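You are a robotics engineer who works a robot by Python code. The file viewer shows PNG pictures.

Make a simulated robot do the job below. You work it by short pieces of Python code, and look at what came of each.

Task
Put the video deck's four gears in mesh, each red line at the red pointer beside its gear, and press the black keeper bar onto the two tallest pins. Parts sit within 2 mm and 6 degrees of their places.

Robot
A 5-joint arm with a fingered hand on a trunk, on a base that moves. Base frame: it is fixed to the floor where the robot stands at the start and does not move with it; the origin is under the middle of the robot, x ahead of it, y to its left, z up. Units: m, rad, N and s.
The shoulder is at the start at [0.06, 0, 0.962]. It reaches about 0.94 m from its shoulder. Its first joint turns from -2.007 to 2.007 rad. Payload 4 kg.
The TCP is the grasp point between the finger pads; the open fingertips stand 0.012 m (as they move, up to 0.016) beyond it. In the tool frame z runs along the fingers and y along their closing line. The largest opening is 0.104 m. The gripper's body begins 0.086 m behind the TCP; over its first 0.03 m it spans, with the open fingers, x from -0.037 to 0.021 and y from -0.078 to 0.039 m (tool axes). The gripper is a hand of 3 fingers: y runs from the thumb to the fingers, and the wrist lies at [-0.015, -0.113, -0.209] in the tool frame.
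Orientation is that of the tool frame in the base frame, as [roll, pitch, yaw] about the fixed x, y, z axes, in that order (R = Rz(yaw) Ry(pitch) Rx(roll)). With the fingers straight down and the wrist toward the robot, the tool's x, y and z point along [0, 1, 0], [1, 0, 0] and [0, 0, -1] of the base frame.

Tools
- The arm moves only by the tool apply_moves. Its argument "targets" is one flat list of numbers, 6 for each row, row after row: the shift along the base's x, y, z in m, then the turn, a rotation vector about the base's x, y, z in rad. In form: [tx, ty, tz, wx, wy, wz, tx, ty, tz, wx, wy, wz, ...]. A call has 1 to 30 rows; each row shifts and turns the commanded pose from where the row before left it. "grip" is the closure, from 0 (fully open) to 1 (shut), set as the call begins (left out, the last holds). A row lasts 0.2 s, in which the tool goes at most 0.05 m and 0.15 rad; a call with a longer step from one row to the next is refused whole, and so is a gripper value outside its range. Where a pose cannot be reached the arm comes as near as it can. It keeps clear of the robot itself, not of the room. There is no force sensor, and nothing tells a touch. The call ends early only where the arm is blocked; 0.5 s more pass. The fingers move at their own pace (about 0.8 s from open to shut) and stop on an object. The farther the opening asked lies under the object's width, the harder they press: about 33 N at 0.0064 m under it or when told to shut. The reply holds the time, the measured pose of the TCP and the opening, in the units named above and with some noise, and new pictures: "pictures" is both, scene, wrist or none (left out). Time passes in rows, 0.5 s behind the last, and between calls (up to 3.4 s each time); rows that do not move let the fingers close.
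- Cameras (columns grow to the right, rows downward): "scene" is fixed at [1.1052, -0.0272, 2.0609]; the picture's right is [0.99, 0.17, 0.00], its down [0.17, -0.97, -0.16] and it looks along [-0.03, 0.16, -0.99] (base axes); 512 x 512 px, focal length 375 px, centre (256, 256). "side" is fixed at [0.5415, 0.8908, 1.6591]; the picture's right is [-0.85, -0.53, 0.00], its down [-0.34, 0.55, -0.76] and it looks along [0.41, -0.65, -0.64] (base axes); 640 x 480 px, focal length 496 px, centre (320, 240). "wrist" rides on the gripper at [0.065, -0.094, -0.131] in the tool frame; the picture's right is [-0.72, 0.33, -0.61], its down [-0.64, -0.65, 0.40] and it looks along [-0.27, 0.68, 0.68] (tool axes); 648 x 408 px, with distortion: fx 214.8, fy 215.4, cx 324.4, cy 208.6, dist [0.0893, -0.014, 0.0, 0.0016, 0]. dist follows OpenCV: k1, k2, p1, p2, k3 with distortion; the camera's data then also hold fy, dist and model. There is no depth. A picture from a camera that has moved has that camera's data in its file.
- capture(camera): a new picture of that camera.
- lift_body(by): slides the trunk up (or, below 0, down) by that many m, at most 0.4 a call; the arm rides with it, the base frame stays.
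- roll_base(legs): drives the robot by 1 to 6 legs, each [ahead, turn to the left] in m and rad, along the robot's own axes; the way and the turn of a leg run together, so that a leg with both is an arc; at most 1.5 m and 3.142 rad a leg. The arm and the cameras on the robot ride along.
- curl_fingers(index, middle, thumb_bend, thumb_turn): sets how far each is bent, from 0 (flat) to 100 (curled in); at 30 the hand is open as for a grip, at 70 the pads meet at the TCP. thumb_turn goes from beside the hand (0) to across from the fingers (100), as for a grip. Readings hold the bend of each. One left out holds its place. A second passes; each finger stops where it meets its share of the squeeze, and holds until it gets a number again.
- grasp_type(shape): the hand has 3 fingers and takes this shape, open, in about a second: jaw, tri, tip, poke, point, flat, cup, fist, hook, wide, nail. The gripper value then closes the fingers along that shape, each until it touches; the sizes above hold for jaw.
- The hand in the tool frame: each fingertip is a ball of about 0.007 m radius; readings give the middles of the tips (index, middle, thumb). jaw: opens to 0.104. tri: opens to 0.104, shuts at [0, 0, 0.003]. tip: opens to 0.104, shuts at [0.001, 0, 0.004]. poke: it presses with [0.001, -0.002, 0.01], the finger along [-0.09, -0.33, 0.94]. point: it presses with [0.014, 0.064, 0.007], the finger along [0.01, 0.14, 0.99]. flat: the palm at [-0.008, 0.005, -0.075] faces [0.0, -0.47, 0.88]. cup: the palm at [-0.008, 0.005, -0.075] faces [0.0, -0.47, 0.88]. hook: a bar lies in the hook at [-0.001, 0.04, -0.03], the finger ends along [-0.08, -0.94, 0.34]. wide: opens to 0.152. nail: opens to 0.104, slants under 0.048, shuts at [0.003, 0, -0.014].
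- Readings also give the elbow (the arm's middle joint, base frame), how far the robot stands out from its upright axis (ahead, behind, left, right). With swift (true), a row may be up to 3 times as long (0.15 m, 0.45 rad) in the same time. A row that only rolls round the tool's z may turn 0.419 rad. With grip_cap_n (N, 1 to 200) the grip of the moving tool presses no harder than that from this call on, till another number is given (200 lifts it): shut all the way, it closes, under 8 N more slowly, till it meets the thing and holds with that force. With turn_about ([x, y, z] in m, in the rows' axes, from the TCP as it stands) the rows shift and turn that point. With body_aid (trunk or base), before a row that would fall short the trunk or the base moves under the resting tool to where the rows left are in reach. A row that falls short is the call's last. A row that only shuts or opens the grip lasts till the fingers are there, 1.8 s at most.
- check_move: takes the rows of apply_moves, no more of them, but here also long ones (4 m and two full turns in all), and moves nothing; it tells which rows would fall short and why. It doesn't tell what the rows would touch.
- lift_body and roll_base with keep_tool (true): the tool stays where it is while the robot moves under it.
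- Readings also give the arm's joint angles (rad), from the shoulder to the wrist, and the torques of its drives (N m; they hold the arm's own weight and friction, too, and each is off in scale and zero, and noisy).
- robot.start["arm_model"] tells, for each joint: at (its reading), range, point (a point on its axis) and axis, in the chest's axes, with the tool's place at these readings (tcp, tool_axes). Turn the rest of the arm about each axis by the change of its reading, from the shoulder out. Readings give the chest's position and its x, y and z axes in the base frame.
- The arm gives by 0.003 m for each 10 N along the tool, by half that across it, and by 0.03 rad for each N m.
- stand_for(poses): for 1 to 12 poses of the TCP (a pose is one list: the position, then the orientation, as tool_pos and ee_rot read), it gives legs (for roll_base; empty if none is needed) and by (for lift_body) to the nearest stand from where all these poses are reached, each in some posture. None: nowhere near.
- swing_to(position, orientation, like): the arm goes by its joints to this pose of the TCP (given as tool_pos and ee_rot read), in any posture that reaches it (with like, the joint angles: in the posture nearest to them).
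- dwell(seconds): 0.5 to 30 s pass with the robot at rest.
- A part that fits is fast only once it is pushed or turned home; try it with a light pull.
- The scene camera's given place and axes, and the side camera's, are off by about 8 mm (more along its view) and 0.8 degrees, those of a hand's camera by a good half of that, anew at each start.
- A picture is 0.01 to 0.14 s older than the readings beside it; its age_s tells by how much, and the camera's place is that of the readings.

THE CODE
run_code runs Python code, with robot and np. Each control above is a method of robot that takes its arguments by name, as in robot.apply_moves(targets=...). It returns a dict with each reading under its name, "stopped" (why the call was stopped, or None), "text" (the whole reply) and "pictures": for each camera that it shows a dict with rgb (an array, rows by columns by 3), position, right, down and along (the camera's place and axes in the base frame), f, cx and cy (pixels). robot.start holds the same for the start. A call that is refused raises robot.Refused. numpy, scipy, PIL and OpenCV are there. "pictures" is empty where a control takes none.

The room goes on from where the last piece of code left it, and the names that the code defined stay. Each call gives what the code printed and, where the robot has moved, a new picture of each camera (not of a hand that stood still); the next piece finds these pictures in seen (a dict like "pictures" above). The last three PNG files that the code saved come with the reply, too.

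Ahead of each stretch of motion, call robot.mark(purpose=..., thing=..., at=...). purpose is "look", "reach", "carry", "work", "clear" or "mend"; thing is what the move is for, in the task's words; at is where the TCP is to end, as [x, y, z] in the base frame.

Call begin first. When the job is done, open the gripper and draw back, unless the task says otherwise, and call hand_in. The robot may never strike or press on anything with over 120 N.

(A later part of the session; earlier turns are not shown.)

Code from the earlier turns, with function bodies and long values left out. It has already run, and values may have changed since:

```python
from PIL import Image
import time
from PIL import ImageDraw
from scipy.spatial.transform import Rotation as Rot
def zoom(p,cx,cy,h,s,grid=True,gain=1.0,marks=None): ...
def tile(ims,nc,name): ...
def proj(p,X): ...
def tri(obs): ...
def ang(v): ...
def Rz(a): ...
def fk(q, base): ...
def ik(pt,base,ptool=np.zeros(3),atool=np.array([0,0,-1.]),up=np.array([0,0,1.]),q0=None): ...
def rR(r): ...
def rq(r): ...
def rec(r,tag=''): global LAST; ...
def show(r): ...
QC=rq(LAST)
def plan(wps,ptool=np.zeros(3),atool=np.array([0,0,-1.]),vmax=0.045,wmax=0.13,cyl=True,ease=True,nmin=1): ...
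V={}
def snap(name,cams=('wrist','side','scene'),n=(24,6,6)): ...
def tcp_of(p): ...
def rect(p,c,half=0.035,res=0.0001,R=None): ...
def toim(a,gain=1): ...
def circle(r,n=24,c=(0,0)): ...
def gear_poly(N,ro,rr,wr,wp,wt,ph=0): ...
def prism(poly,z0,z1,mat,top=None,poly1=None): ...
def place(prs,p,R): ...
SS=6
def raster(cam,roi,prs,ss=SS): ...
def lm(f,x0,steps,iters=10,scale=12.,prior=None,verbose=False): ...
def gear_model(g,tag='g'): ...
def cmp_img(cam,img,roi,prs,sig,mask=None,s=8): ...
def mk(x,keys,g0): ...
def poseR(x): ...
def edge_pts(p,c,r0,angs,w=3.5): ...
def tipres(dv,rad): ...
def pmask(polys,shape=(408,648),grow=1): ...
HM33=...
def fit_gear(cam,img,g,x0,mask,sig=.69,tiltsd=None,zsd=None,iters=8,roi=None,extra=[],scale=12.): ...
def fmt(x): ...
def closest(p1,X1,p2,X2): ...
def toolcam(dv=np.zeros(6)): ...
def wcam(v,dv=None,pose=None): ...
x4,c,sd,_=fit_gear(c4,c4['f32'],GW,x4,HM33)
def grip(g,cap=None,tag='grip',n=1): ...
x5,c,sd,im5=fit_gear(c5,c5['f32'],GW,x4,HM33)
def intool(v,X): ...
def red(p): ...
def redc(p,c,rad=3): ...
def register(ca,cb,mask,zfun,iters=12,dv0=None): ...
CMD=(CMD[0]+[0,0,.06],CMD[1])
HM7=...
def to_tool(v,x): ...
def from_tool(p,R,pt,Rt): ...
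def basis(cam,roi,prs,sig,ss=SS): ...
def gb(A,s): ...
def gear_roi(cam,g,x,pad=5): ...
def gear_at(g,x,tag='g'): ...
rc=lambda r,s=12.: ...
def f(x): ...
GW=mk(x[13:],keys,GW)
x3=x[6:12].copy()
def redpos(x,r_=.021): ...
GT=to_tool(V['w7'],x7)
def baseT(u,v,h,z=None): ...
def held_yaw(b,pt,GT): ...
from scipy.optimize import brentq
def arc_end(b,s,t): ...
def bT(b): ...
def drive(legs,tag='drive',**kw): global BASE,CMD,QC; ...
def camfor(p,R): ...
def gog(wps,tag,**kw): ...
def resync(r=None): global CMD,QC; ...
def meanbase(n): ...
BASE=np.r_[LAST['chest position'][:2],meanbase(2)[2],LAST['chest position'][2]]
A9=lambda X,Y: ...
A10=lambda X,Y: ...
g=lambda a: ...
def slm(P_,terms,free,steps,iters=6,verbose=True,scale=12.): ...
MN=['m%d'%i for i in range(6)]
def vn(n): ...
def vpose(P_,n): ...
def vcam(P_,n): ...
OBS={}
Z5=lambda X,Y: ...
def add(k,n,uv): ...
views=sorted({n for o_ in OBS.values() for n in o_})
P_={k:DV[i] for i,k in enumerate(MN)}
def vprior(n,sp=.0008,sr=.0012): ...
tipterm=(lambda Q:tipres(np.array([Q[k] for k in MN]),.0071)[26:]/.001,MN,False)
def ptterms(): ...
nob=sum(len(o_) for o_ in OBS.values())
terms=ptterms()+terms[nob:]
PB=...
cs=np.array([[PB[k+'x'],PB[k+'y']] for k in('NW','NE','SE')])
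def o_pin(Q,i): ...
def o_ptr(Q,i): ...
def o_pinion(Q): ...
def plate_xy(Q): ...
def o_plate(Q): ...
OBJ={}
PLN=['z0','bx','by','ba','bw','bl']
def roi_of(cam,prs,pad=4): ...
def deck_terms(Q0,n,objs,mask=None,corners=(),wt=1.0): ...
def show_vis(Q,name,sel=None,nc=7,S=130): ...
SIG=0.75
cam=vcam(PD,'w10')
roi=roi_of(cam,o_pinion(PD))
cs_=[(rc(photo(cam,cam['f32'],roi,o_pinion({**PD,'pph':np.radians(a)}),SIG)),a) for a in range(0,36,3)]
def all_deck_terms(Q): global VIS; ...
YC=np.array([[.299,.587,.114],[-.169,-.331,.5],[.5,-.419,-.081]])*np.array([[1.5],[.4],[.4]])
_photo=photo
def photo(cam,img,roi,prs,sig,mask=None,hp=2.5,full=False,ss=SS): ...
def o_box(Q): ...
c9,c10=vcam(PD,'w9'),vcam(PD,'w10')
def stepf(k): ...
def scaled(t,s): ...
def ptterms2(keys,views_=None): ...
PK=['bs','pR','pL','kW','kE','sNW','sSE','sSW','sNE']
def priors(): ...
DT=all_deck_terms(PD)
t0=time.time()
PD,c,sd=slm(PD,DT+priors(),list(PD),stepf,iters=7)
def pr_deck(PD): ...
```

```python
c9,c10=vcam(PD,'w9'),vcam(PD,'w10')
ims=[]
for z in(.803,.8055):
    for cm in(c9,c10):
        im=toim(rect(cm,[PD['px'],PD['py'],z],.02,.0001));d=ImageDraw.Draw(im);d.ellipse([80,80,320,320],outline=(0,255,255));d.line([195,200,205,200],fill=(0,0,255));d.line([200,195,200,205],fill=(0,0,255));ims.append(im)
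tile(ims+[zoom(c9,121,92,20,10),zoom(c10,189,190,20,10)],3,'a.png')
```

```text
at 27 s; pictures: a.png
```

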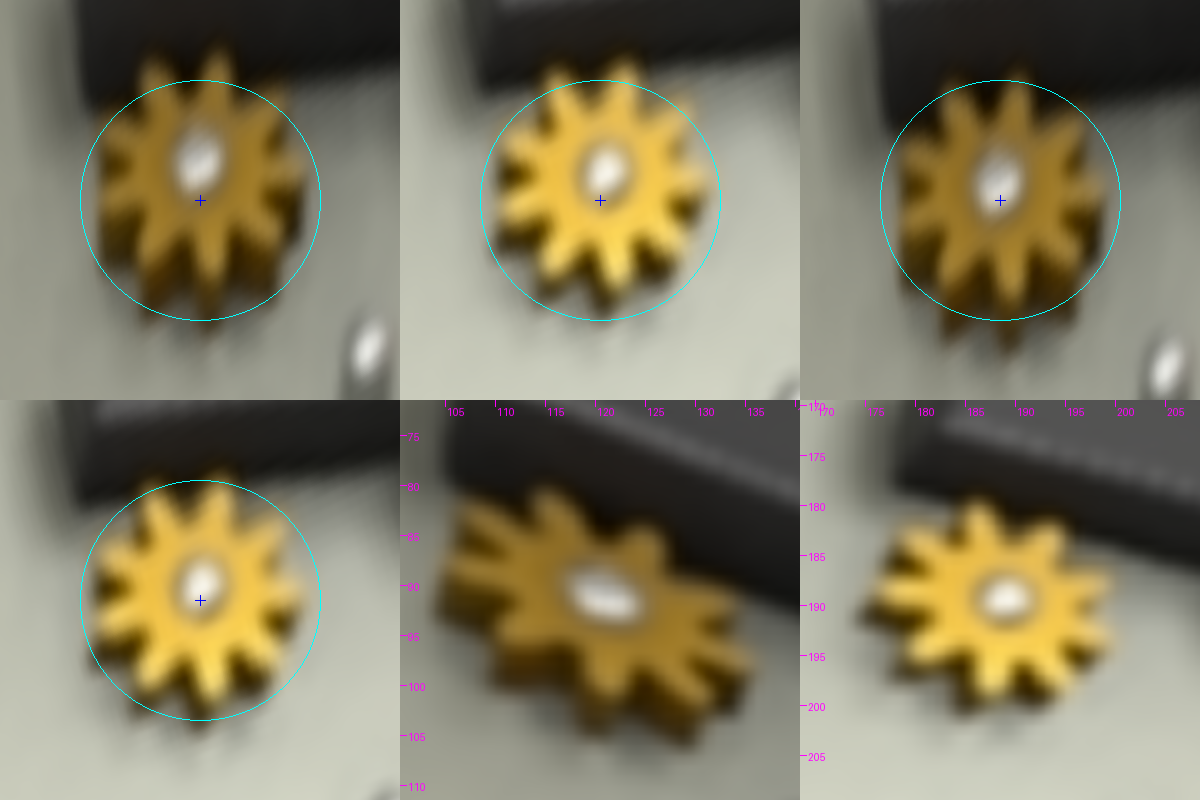

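```python
def o_pinion(Q):
    c=(Q['px'],Q['py']);z=Q['z0']
    return [prism(gear_poly(9,Q['pro'],Q['pro']-GW['td'],.0026,GW['wp'],GW['wt'],Q['pph'])+c,z+Q['ph1'],z+Q['ph2'],'brass'),prism(circle(.0025,12,c),z+Q['ph2'],z+Q['ph2']+.0005,None,'bpin')]
OBJ['pinion']=(o_pinion,OBJ['pinion'][1]+['g2','g0'])
PD.update(px=.9075,py=.2121,pph=np.radians(3),ph1=.002,ph2=.0083,pro=.011,g2=.0865,g3=.1015,g0=-.021)
def all_deck_terms(Q):
    global VIS;VIS=[];ALL=[k for k in OBJ if k!='box']
    return deck_terms(Q,'w9',ALL,corners=(0,.5,1,1.3,1.8,3,3.3,3.6))+deck_terms(Q,'w10',ALL,corners=(.7,1,1.2,1.75,3,3.3,3.6))+deck_terms(Q,'w2',['pin1','ptr1','ptr3','pin3'],corners=(1.3,2))+deck_terms(Q,'w7',['ptr1','ptr3','pin3'],corners=(1.3,1.7,2))+deck_terms(Q,'w4',['ptr1','ptr3'],corners=(1.5,))+deck_terms(Q,'w5',['ptr1','ptr3'])
DT=all_deck_terms(PD)
PD,c,sd=slm(PD,DT+priors(),[k for k in PD if k not in('g1','g3','gh')],stepf,iters=8)
pr_deck(PD);show_vis(PD,'a.png',sel=('w9','w10'),nc=6,S=150)
DV=np.array([PD[k] for k in MN])
for n in views: print(n,(np.array([PD[k] for k in vn(n)])*1e3).round(2))
for n,x0_ in(('w3',x3),('w4',x4),('w5',x5)):
    cm=vcam(PD,n);x,c,sd,im=fit_gear(cm,cm['f32'],GW,x0_,HM33,sig=SIG);print(n,fmt(x))
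```

```text
0 1629004 4.31 ph1
1 1539223 3.05 ph1
2 1519212 2.21 ph1
3 1513579 1.4 PpRx
{'m0': -0.67, 'm1': -0.03, 'm2': -1.11, 'm3': -4.04, 'm4': 8.17, 'm5': 3.99, 'z0': 797.24, 'rc': 4.95, 'rp': 2.32, 'ch': 0.91, 'pl': 8.34, 'pw': 3.78, 'px': 907.44, 'py': 212.18, 'pph': -1.54, 'ph1': 0.53, 'ph2': 8.63, 'pro': 10.85, 'x1': 923.21, 'y1': 182.76, 'hc1': 2.34, 'ht1': 24.22, 'a1': 28.32, 'd1': 27.75, 'hp1': 7.32, 'x2': 912.6, 'y2': 146.97, 'hc2': 9.69, 'ht2': 31.47, 'a2': 176.54, 'd2': 30.68, 'hp2': 15.1, 'x3': 944.35, 'y3': 127.42, 'hc3': 16.51, 'ht3': 38.03, 'a3': 11.93, 'd3': 29.83, 'hp3': 21.78, 'x4': 950.59, 'y4': 84.82, 'hc4': 16.51, 'ht4': 38.02, 'a4': -139.9, 'd4': 20.63, 'hp4': 21.79, 'bx': 929.95, 'by': 142.48, 'ba': 8.43, 'bw': 62.19, 'bl': 106.93, 'g0': -21.76, 'g1': 15.54, 'g2': 85.91, 'g3': 101.5, 'gh': 16.88}
spacing [(np.float64(33.37), np.float64(-61.81)), (np.float64(37.33), np.float64(-106.52)), (np.float64(37.29), np.float64(-31.63)), (np.float64(43.05), np.float64(-81.66))]
start [ 0.13 -0.73  1.06  0.01 -0.46 -1.24]
w1 [ 0.3  -0.15  0.19 -0.07 -0.09  0.04]
w10 [-0.26 -0.22  0.04 -1.04  0.73  1.58]
w2 [-0.11  0.81 -1.09  0.51  0.64  0.97]
w3 [-0.18  0.07 -0.31 -0.19  0.15  0.19]
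w4 [ 0.21 -0.02 -0.21  0.75 -0.6  -0.89]
w5 [-0.14 -0.33 -0.14  0.22 -0.08 -0.18]
w7 [-0.28 -0.01  0.43  0.71 -0.39 -0.01]
w9 [ 0.61 -0.06  0.91  0.85 -0.61 -0.94]
w3 xyz [1.     0.2786 0.7861] yaw -40.48 tilt [0.29 0.23]
w4 xyz [1.0008 0.2794 0.7859] yaw -40.55 tilt [0.11 0.39]
w5 xyz [1.0003 0.2797 0.7869] yaw -40.23 tilt [-0.06  0.94]
at 27 s; pictures: a.png
```

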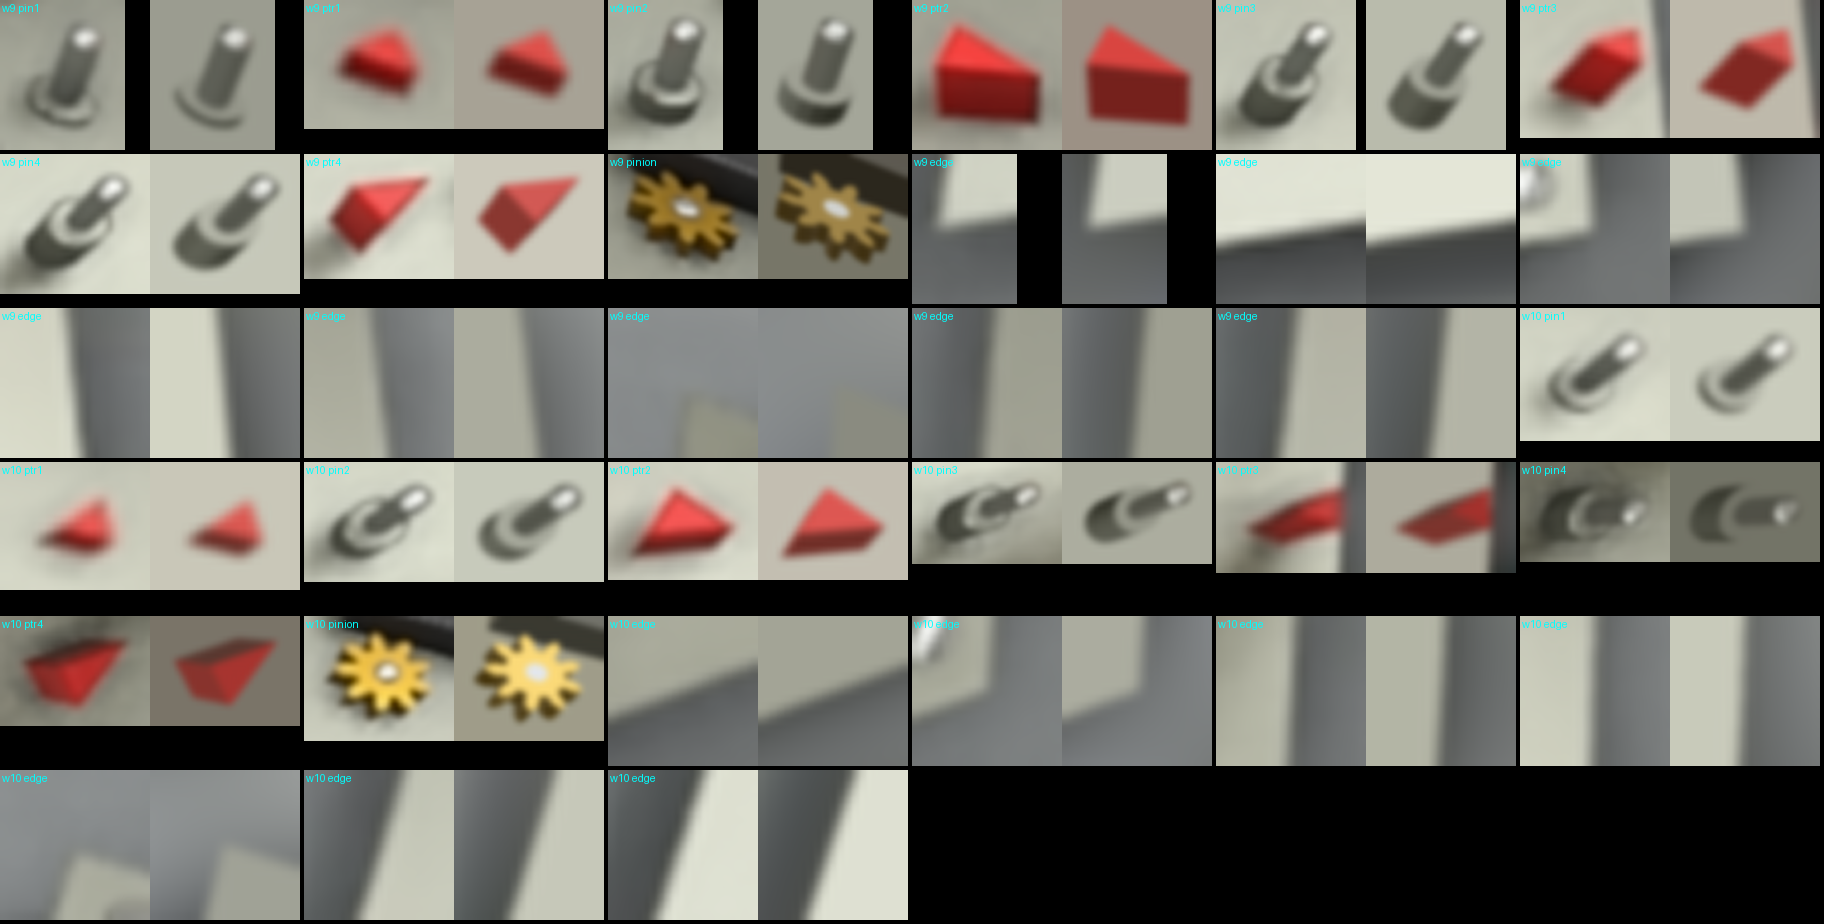

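```python
def vtool(Q,n,x):
    p,R=vpose(Q,n);return R.T@(x[:3]-p),R.T@poseR(x)
def gt_str(GT_): 
    x=from_tool(np.zeros(3),np.diag([1,-1,-1.]),*GT_);return f"tool xyz {(GT_[0]*1e3).round(2)} yaw {np.degrees(x[3]):.2f} tilt {np.degrees(x[4:]).round(2)}"
def fit_held(Q,n,g,GT_,mask,dys=(0,),**kw):
    cm=vcam(Q,n);out=[]
    for dy in dys:
        xx=from_tool(*vpose(Q,n),*GT_);xx[3]+=np.radians(dy);roi=gear_roi(cm,g,xx)
        x,c,sd,im=fit_gear(cm,cm['f32'],g,xx,mask,sig=SIG,iters=12,roi=roi,**kw);out.append((c,x,im))
    c,x,im=min(out,key=lambda t:t[0]);G_=vtool(Q,n,x);print(n,round(c),fmt(x),gt_str(G_));return G_,x,im
ims=[];G_=GT
for n in('w7','w8','w9','w10'):
    G_,x,im=fit_held(PD,n,GW,G_,HM7,dys=(0,-3));ims+=im
tile(ims[3:],3,'a.png');GT=G_
```

```text
w7 95669 xyz [1.0011 0.2786 0.8454] yaw -53.05 tilt [9.13 0.33] tool xyz [-2.75  1.16 17.77] yaw -137.40 tilt [ 1.28 -8.95]
w8 254781 xyz [ 1.1389 -0.3192  0.8454] yaw -40.54 tilt [8.69 1.71] tool xyz [-2.37  0.56 17.12] yaw -134.96 tilt [ 1.07 -8.73]
w9 286027 xyz [1.0353 0.0302 0.9144] yaw 8.90 tilt [ 2.56 -0.3 ] tool xyz [-2.65  1.18 17.89] yaw -135.68 tilt [-0.62 -9.78]
w10 225896 xyz [0.988  0.1341 0.9108] yaw 19.91 tilt [3.72 1.14] tool xyz [-2.53  1.43 18.12] yaw -134.69 tilt [ -1.14 -11.2 ]
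at 27 s; pictures: a.png
```

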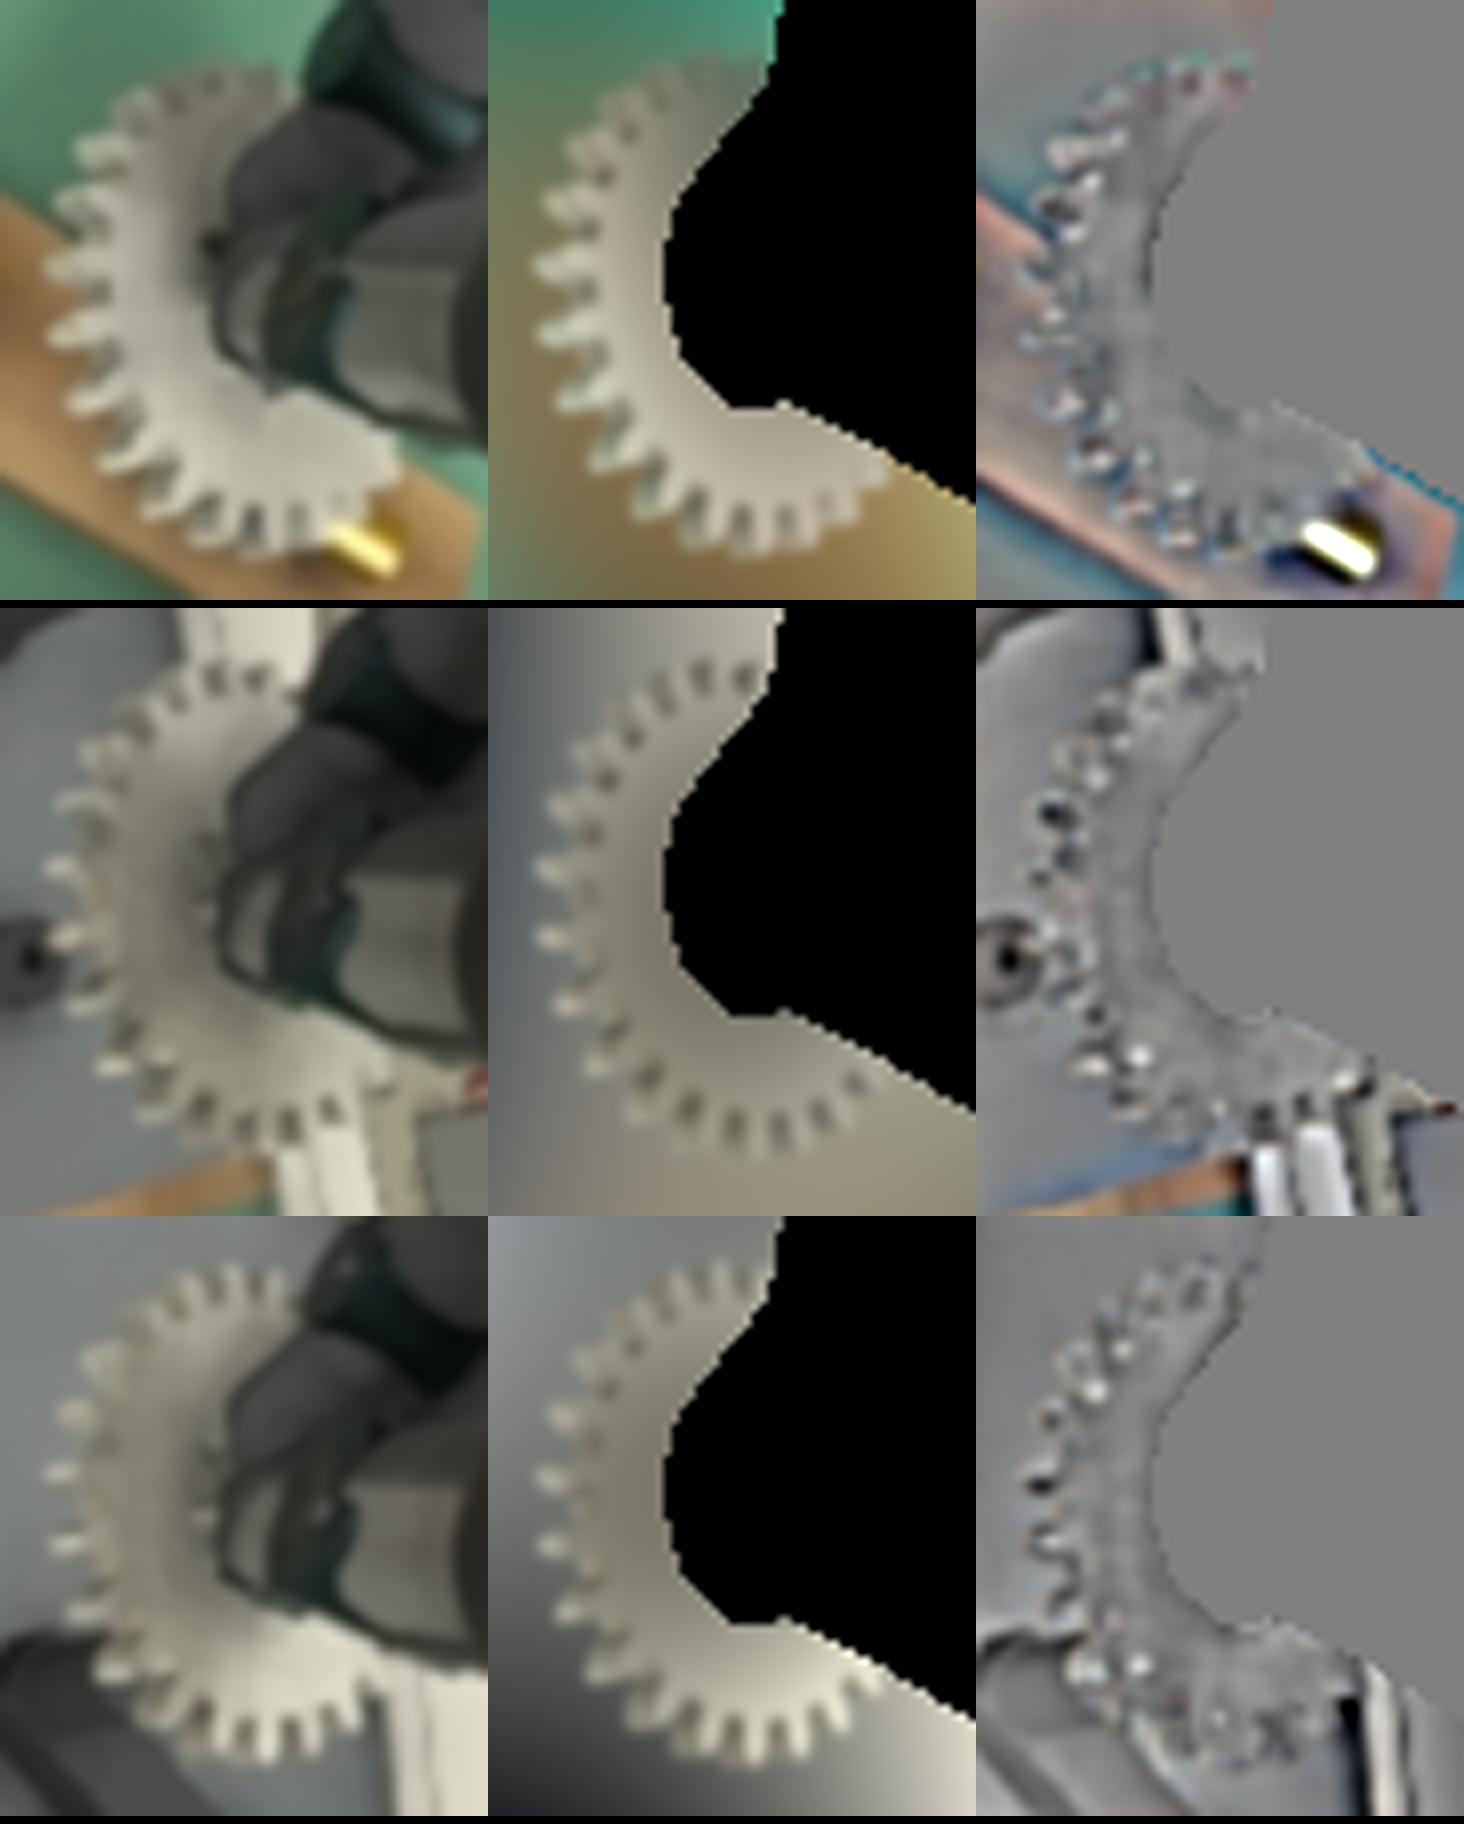

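```python
def go(wps,tag='',grip=None,cap=None,settle=1,**kw):
    global CMD,QC
    rows,end,q,e=plan(wps,**kw); assert e<5e-4,('out of reach',e)
    if settle: rows=np.vstack([rows,np.zeros((settle,6))])
    assert len(rows)<=30,len(rows)
    a={'targets':[float(v) for v in rows.ravel()]}
    if grip is not None: a['grip']=grip
    if cap is not None: a['grip_cap_n']=cap
    r=rec(robot.apply_moves(**a),tag); CMD=end;QC=q
    show(r); pf,Rf=fk(rq(r),BASE)
    print('  rows',len(rows),'err mm',((np.array(r['tool_pos'])-end[0])*1e3).round(1),'by joints',((pf-end[0])*1e3).round(1),'rot',np.degrees(Rot.from_matrix(Rf@end[1].T).as_rotvec()).round(2),'tips',r['fingertips'],r['bend'])
    ex=[l for l in r['text'].split('\n') if l.split(':')[0] not in robot.start and not l.startswith('joints allow')]
    if ex: print('  ',ex)
    return r
def pinxy(i,z): return np.array([PD[f'x{i}'],PD[f'y{i}'],z])
print(held_yaw(BASE,pinxy(1,.8045),GT))
r=gog([pinxy(1,.865)+[.012,-.010,0],pinxy(1,.832)],'w11',cyl=False,vmax=.025)
v=snap('w11');tile([zoom(v['wrist'],300,275,100,5),zoom(v['side'],342,283,36,14)],2,'a.png')
```

```text
(np.float64(31.57404459783706), array([ 0.8023,  0.5885,  1.6546,  0.2469, -0.326 ]), np.float64(6.260226819810129e-15))
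t 28.8 pos [0.9175, 0.1853, 0.8483] T [0.0884 0.033  0.8483] rot [-3.121, 0.195, 2.903] w 0.001 stopped None
  q [ 0.801  0.552  1.63   0.307 -0.325] tau [ -1.28 -18.17  -7.74  -0.82   0.05] base [0.634, -0.4285, 1.873] chest [0.6339, -0.4304, 0.9624]
  rows 7 err mm [ 0.4  2.2 -1. ] by joints [ 0.   1.9 -0.8] rot [0.06 0.   0.03] tips [[0.0051, 0.0, 0.0023], [-0.0128, 0.012, 0.0048], [0.0003, -0.0066, 0.0025]] [72.0, 65.0, 70.0, 100.0]
at 29 s; pictures: scene, wrist, side
```

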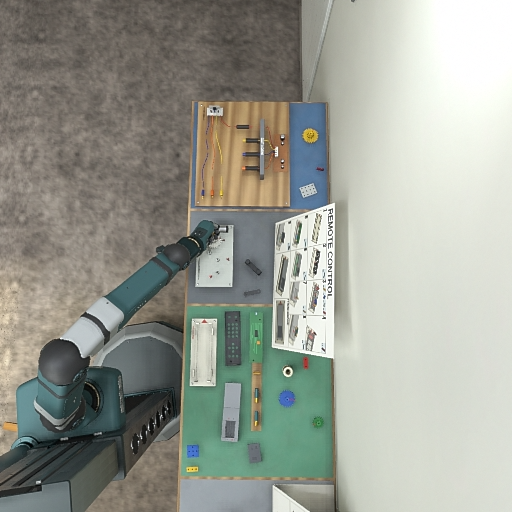

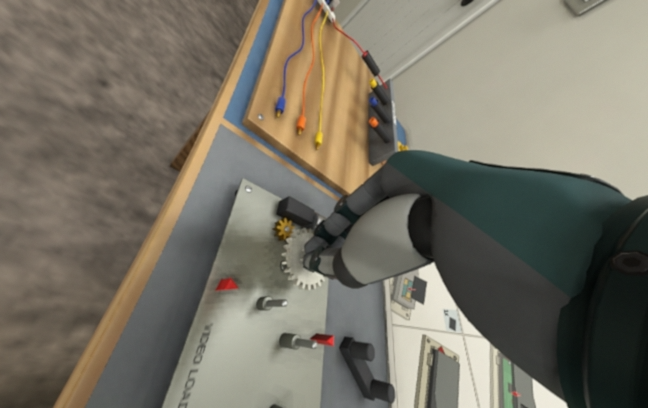

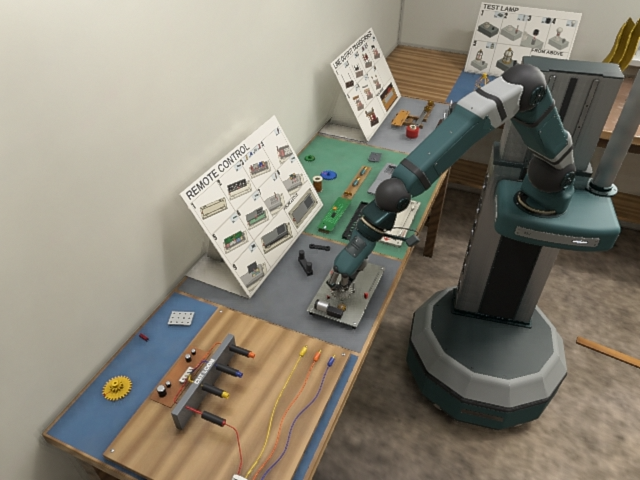

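```python
def locate(n,objs,corners,mask,extra=[],iters=8):
    global PD,VIS
    for k in vn(n): PD.setdefault(k,0.)
    VIS=[];tm=deck_terms(PD,n,objs,mask,corners)+[scaled(vprior(n,.001,.0012),40)]+extra
    PD,c,sd=slm(PD,tm,vn(n),stepf,iters=iters,verbose=False);print(n,'cam corr',(np.array([PD[k] for k in vn(n)])*1e3).round(2),round(c))
def deck_prs(Q,cam,names=None):
    names=list(OBJ) if names is None else names
    order=sorted(names,key=lambda k:-np.linalg.norm(OBJ[k][0](Q)[0][0][:,:2].mean(0)-cam['position'][:2]))
    return o_plate(Q)+[p for k in order for p in OBJ[k][0](Q)]
HANDG=pmask([[(279,265),(284,240),(300,227),(312,226),(330,195),(390,150),(420,148),(470,158),(560,172),(647,200),(647,407),(560,407),(440,272),(360,292),(330,293),(300,293),(286,282)]])
locate('w11',['pin2','pin3','ptr2','ptr3','pinion'],(0.15,1.3,3,3.2,3.45,3.7,2.85),HANDG)
show_vis(PD,'b.png',nc=5,S=150)
cm=vcam(PD,'w11')
G_,x11,im=fit_held(PD,'w11',GW,GT,HM7,dys=(0,-2,2),extra=deck_prs(PD,cm,['pinion','box','pin1']))
tile(im,3,'c.png')
tile([zoom(v['wrist'],300,275,75,6),zoom(v['side'],342,288,25,18)],2,'a.png')
def hole_err(x,i,g): 
    b=x[:3]-poseR(x)@[0,0,0.005];return (b[:2]-pinxy(i,0)[:2])*1e3,(b[2]-PD['z0']-PD[f'ht{i}'])*1e3
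print('hole - pin (mm), height over tip',hole_err(x11,1,GW))
```

```text
w11 cam corr [0.01 1.41 0.28 0.41 1.51 0.31] 367048
w11 236227 xyz [0.9231 0.1862 0.8313] yaw 31.94 tilt [-0.03  0.26] tool xyz [-2.33  1.58 18.26] yaw -134.35 tilt [ -0.99 -11.34]
hole - pin (mm), height over tip (array([-0.1462,  3.4898]), np.float64(4.791960254081788))
at 29 s; pictures: b.png, c.png, a.png
```

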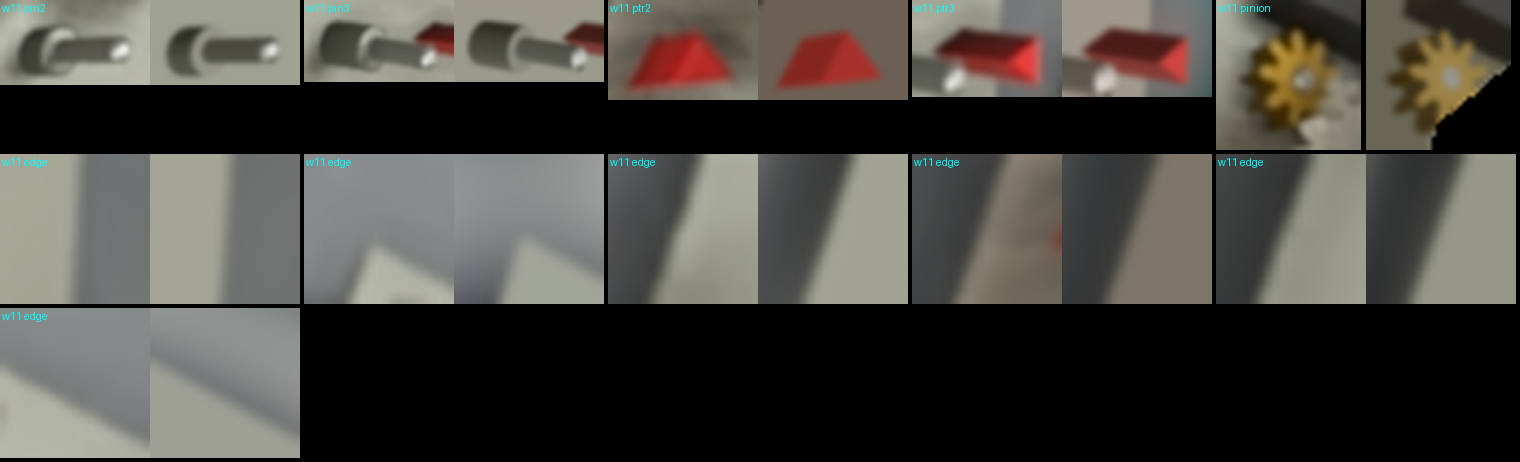

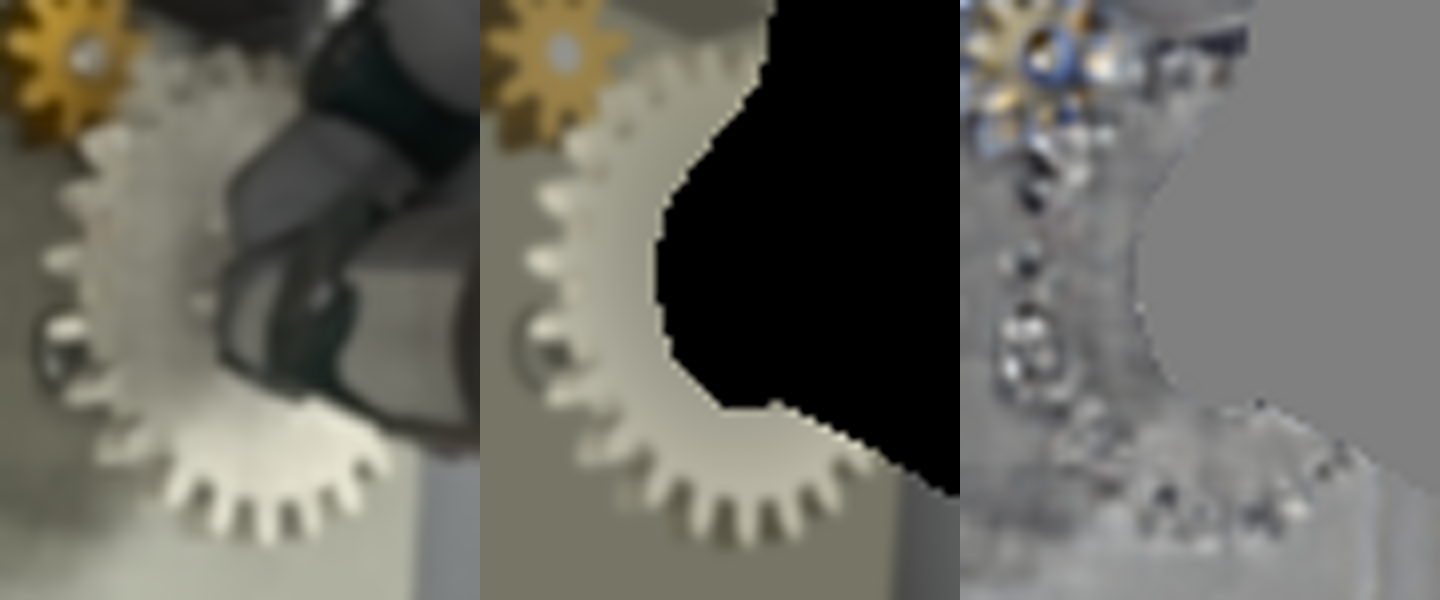

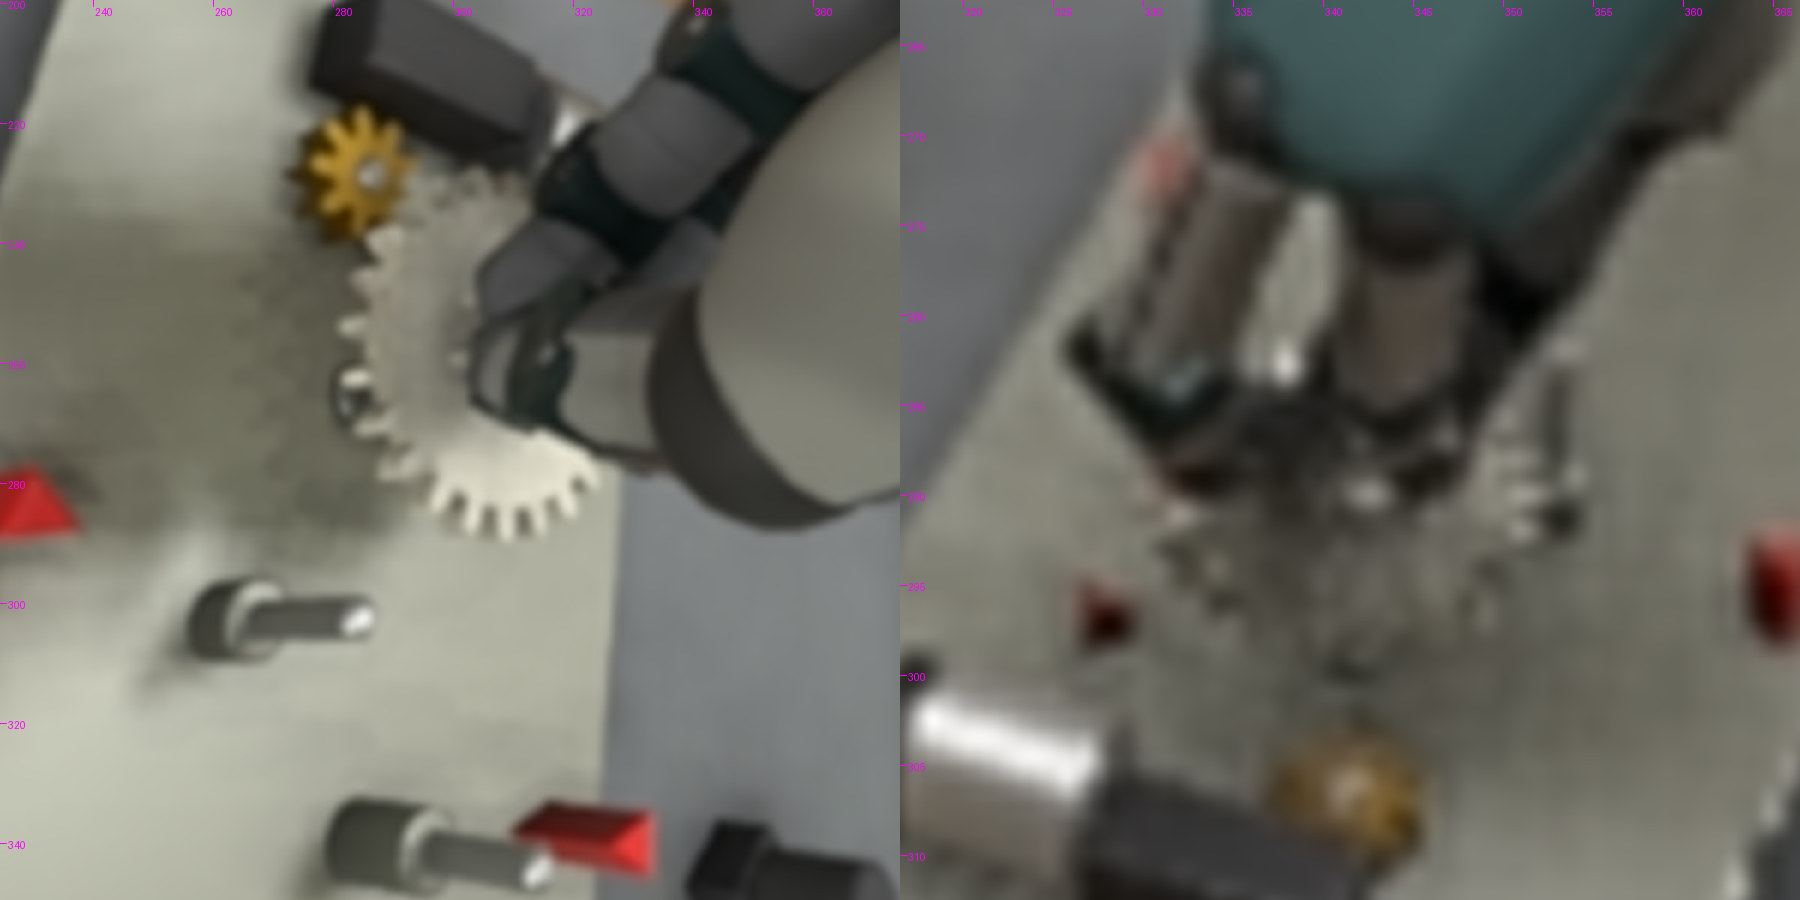

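```python
GT=G_
y_now=held_yaw(BASE,pinxy(1,.83),GT)[0];print(y_now)
s=brentq(lambda s:held_yaw(arc_end(BASE,s,0),pinxy(1,.83),GT)[0]-28.3,0,.2);print(s)
r=drive([(s,0)],keep_tool=True);print(r['text'])
v=snap('w12')
```

```text
32.004240526697345
0.053812128998877044
t 30.1 pos [0.9167, 0.1832, 0.8471] T [0.0873 0.031  0.8471] rot [-3.116, 0.201, 2.902] w 0.0018 stopped None
  q [ 0.817  0.527  1.669  0.3   -0.339] tau [ -0.84 -17.46  -8.1   -0.68   0.01] base [0.6306, -0.4181, 1.872] chest [0.6303, -0.4189, 0.9615]
  expected [-0.2992 -0.475  97.8952] chest [-0.2936 -0.5162 97.9007] from tool [-0.2934 -0.5156 97.9815] ['cut short: leg 1'] [[0.0051, 0.0, 0.0023], [-0.0128, 0.012, 0.0048], [-0.0005, -0.0073, 0.0018]]
t: 30.1
tool_pos: [0.9167, 0.1832, 0.8471]
ee_rot: [-3.116, 0.201, 2.902]
width: 0.0018
shape: jaw
bend: [72.0, 65.0, 69.0, 100.0]
fingertips: [[0.0051, 0.0, 0.0023], [-0.0128, 0.012, 0.0048], [-0.0005, -0.0073, 0.0018]]
joint angles: [0.817, 0.527, 0.0, 1.669, 0.0, 0.3, -0.339]
joint torques: [-0.84, -17.46, 0.2, -8.1, -0.11, -0.68, 0.01]
elbow: [0.7092, -0.1865, 1.2364]
trunk travel left (down, up): [-0.475, 0.515]
robot x, y, heading: [0.6306, -0.4181, 1.872]
stands out: [0.543, 0.286, 0.326, 0.493]
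chest position: [0.6303, -0.4189, 0.9615]
chest axes: [[-0.2974, 0.9548, 0.0], [-0.9548, -0.2974, 0.0001], [0.0001, 0.0, 1.0]]
cut short: leg 1
at 30 s; pictures: scene, wrist, side
```

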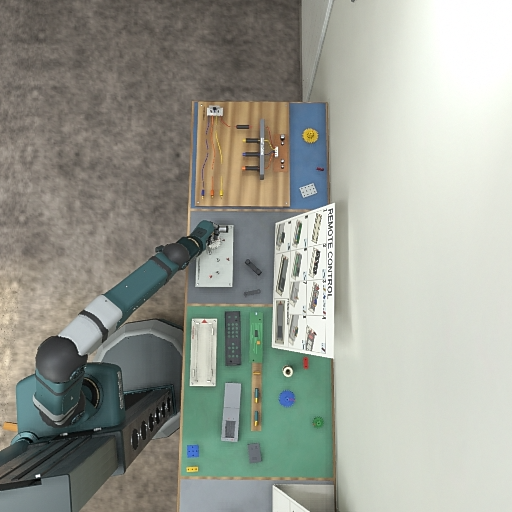

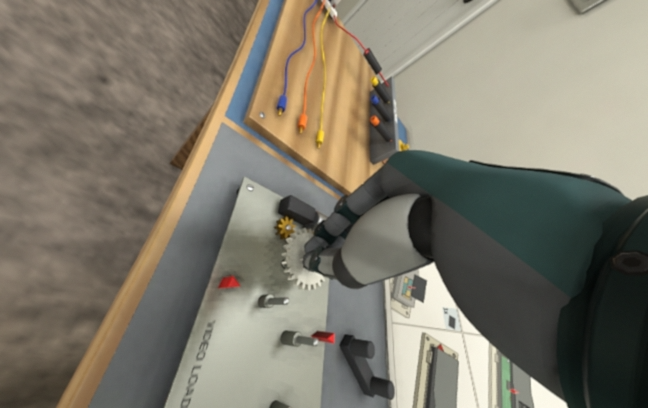

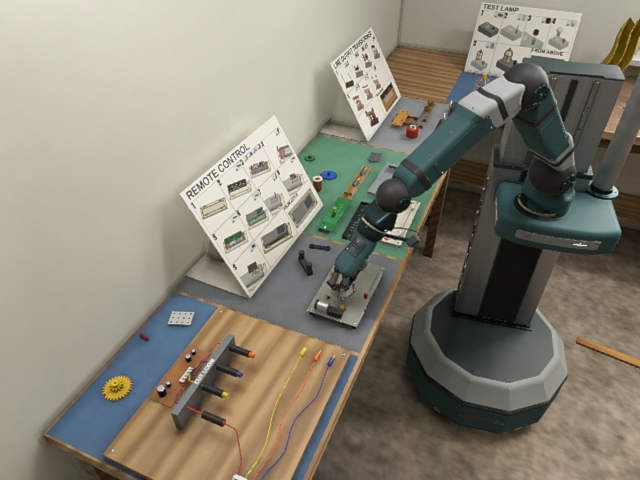

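```python
locate('w12',['pin2','pin3','ptr2','ptr3','pinion'],(0.15,1.3,3,3.2,3.7,2.85),HANDG)
cm=vcam(PD,'w12')
GT,x12,im=fit_held(PD,'w12',GW,GT,HM7,dys=(0,-2,2),extra=deck_prs(PD,cm,['pinion','box','pin1']))
print(hole_err(x12,1,GW));tile(im,3,'a.png')
def servo(n,GT_,target,tag,up=None,ppoint=None,vmax=.004,via=None,**kw):
    """move so that the held thing, as seen in view n, reaches target with its axis along up"""
    global CMD,QC
    p,R=vpose(PD,n);pc,Rc=V[n]['cmd']
    pt=GT_[0] if ppoint is None else ppoint
    off=(p+R@pt)-(pc+Rc@pt); dR=R@Rc.T           # seen minus commanded
    u=np.array([0,0,1.]) if up is None else np.asarray(up,float)/np.linalg.norm(up)
    # axis in the tool frame that has to be upright in the commanded pose
    Rg=ik(np.asarray(target)-off,BASE,pt,GT_[1][:,2],up=dR.T@u,q0=QC)[2]
    wps=[np.asarray(w)-off for w in (via or [])]+[np.asarray(target)-off]
    print('  offset seen-commanded mm',(off*1e3).round(2),'deg',np.degrees(Rot.from_matrix(dR).as_rotvec()).round(2),'yaw will be',round(ang((dR@Rg@GT_[1])[:,0]),2))
    return go(wps,tag,ptool=pt,atool=Rg.T@[0,0,1.],cyl=False,vmax=vmax,**kw)
```

```text
w12 cam corr [-0.71  0.86  0.81 -0.17  1.05  0.14] 962325
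w12 305158 xyz [0.9226 0.1825 0.8313] yaw 31.48 tilt [-0.42  0.1 ] tool xyz [-2.29  1.48 18.  ] yaw -134.54 tilt [ -1.19 -11.48]
(array([-0.5884, -0.2725]), np.float64(4.80878356083269))
at 30 s; pictures: a.png
```

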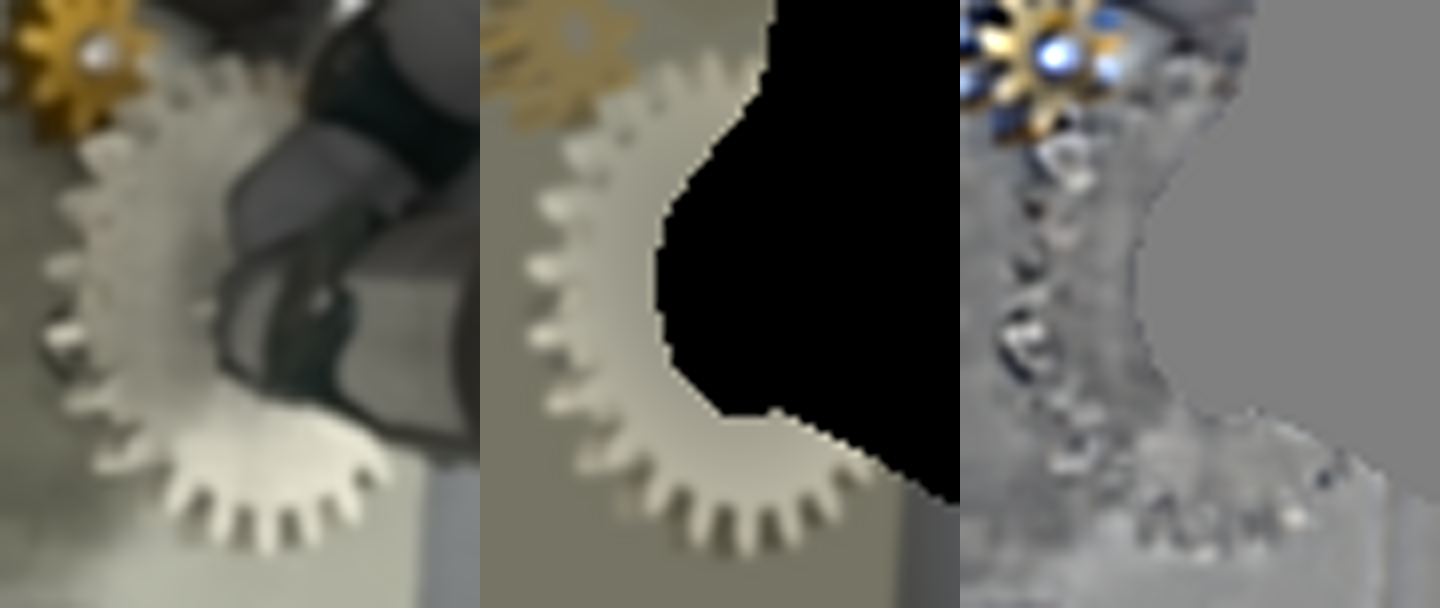

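```python
def locate(n,objs,corners,mask,extra=[],iters=8,span=.004,sp=.002,sr=.0015):
    global PD,VIS
    for k in vn(n): PD[k]=0.
    VIS=[];tm=deck_terms(PD,n,objs,mask,corners);best=[]
    g=np.arange(-span,span+1e-9,.001)
    for dx in g:
        for dy in g:
            Q=dict(PD);Q[n+'_0']=dx;Q[n+'_1']=dy;best.append((sum(rc(f(Q)) for f,_,_ in tm[:len(objs)]),dx,dy))
    _,PD[n+'_0'],PD[n+'_1']=min(best)
    for rep in range(2):
        VIS=[];tm=deck_terms(PD,n,objs,mask,corners)+[scaled(vprior(n,sp,sr),40)]+extra
        PD,c,sd=slm(PD,tm,vn(n),stepf,iters=iters,verbose=False)
    print(n,'cam corr',(np.array([PD[k] for k in vn(n)])*1e3).round(2),round(c))
L1=(['pin2','pin3','ptr2','ptr3','pinion'],(0.15,1.3,3,3.2,3.7,2.85),HANDG)
for n in('w11','w12'):
    locate(n,*L1);cm=vcam(PD,n)
    G_,x12,im=fit_held(PD,n,GW,GT,HM7,dys=(0,-2,2),extra=deck_prs(PD,cm,['pinion','box','pin1']));print(hole_err(x12,1,GW))
GT=G_;tile(im,3,'a.png');show_vis(PD,'b.png',nc=5,S=150)
```

```text
w11 cam corr [-0.24  1.31  0.61  1.21  1.63  1.01] 344115
w11 237560 xyz [0.9224 0.186  0.8321] yaw 31.92 tilt [-0.34  0.53] tool xyz [-2.02  1.25 17.7 ] yaw -134.37 tilt [ -0.58 -11.51]
(array([-0.9103,  3.1663]), np.float64(5.610192384889016))
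w12 cam corr [-1.15  2.88  0.81  1.29  2.08  0.73] 374967
w12 243780 xyz [0.9218 0.1844 0.8317] yaw 31.45 tilt [-0.44  0.04] tool xyz [-2.09  1.19 17.55] yaw -134.60 tilt [ -1.11 -11.34]
(array([-1.3924,  1.5748]), np.float64(5.205964255614696))
at 30 s; pictures: a.png, b.png
```

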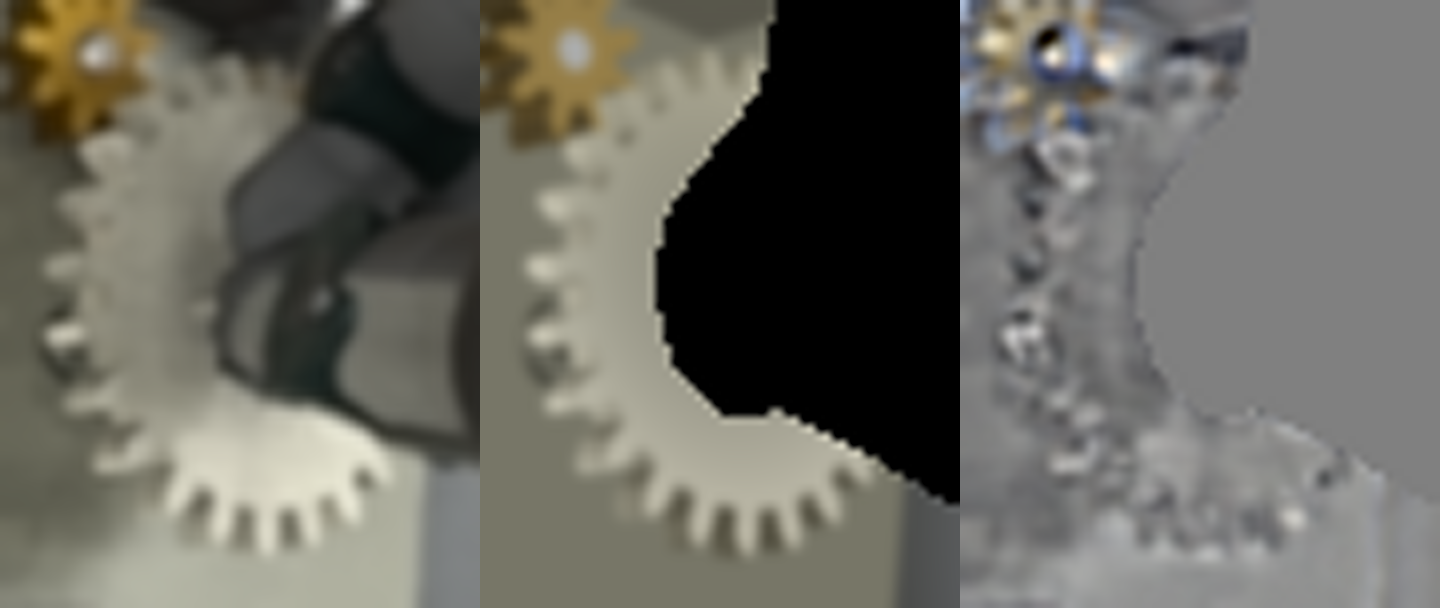

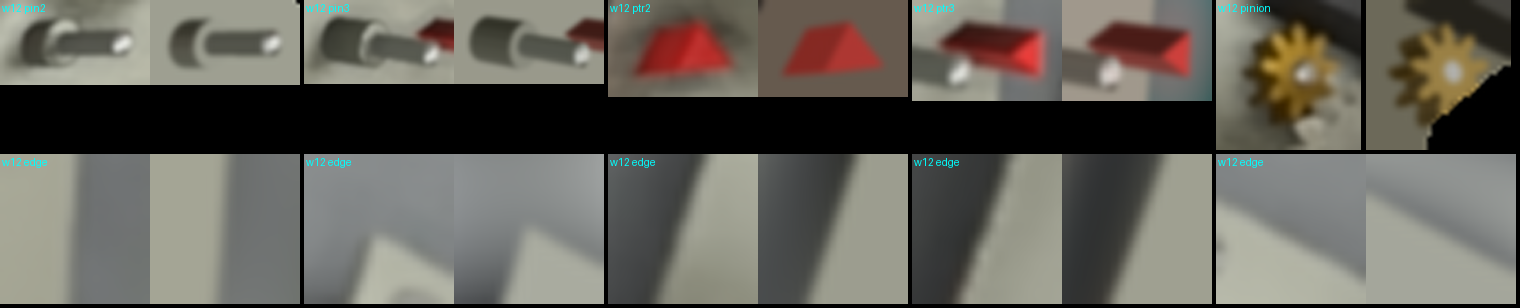

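```python
GT=(np.array([-2.25,1.35,17.9])*1e-3,GT[1])
ztip1=PD['z0']+PD['ht1']
r=servo('w12',GT,pinxy(1,ztip1+.005+.002)+[0,.0008,0],'w13',nmin=2)
v=snap('w13');locate('w13',*L1);cm=vcam(PD,'w13')
G_,x13,im=fit_held(PD,'w13',GW,GT,HM7,dys=(0,-1,1),extra=deck_prs(PD,cm,['pinion','box','pin1']));print(hole_err(x13,1,GW),hole_err(from_tool(*vpose(PD,'w13'),*GT),1,GW))
tile(im,3,'a.png')
```

```text
offset seen-commanded mm [-1.19  2.9   0.79] deg [0.07 0.12 0.04] yaw will be 31.06
t 30.8 pos [0.918, 0.1828, 0.846] T [0.0885 0.0304 0.846 ] rot [-3.121, 0.199, 2.89] w 0.0023 stopped None
  q [ 0.819  0.529  1.677  0.283 -0.33 ] tau [ -1.02 -17.22  -7.81  -0.79   0.05] base [0.6307, -0.4182, 1.872] chest [0.6303, -0.419, 0.9615]
  rows 3 err mm [-0.6  1.7  1.2] by joints [-0.2  0.8  0.2] rot [ 0.06  0.12 -0.13] tips [[0.0051, 0.0, 0.0023], [-0.0128, 0.012, 0.0048], [-0.0005, -0.0073, 0.0018]] [72.0, 65.0, 69.0, 100.0]
w13 cam corr [-0.76  2.3   0.85  0.9   2.2   1.33] 396938
w13 271127 xyz [0.9232 0.1835 0.8289] yaw 30.79 tilt [-0.14 -0.04] tool xyz [-2.17  1.04 17.62] yaw -134.77 tilt [ -0.99 -11.14]
(array([-0.0459,  0.7239]), np.float64(2.4895046413654294)) (array([0.1427, 1.0053]), np.float64(2.228469013784144))
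at 31 s; pictures: scene, wrist, side, a.png
```

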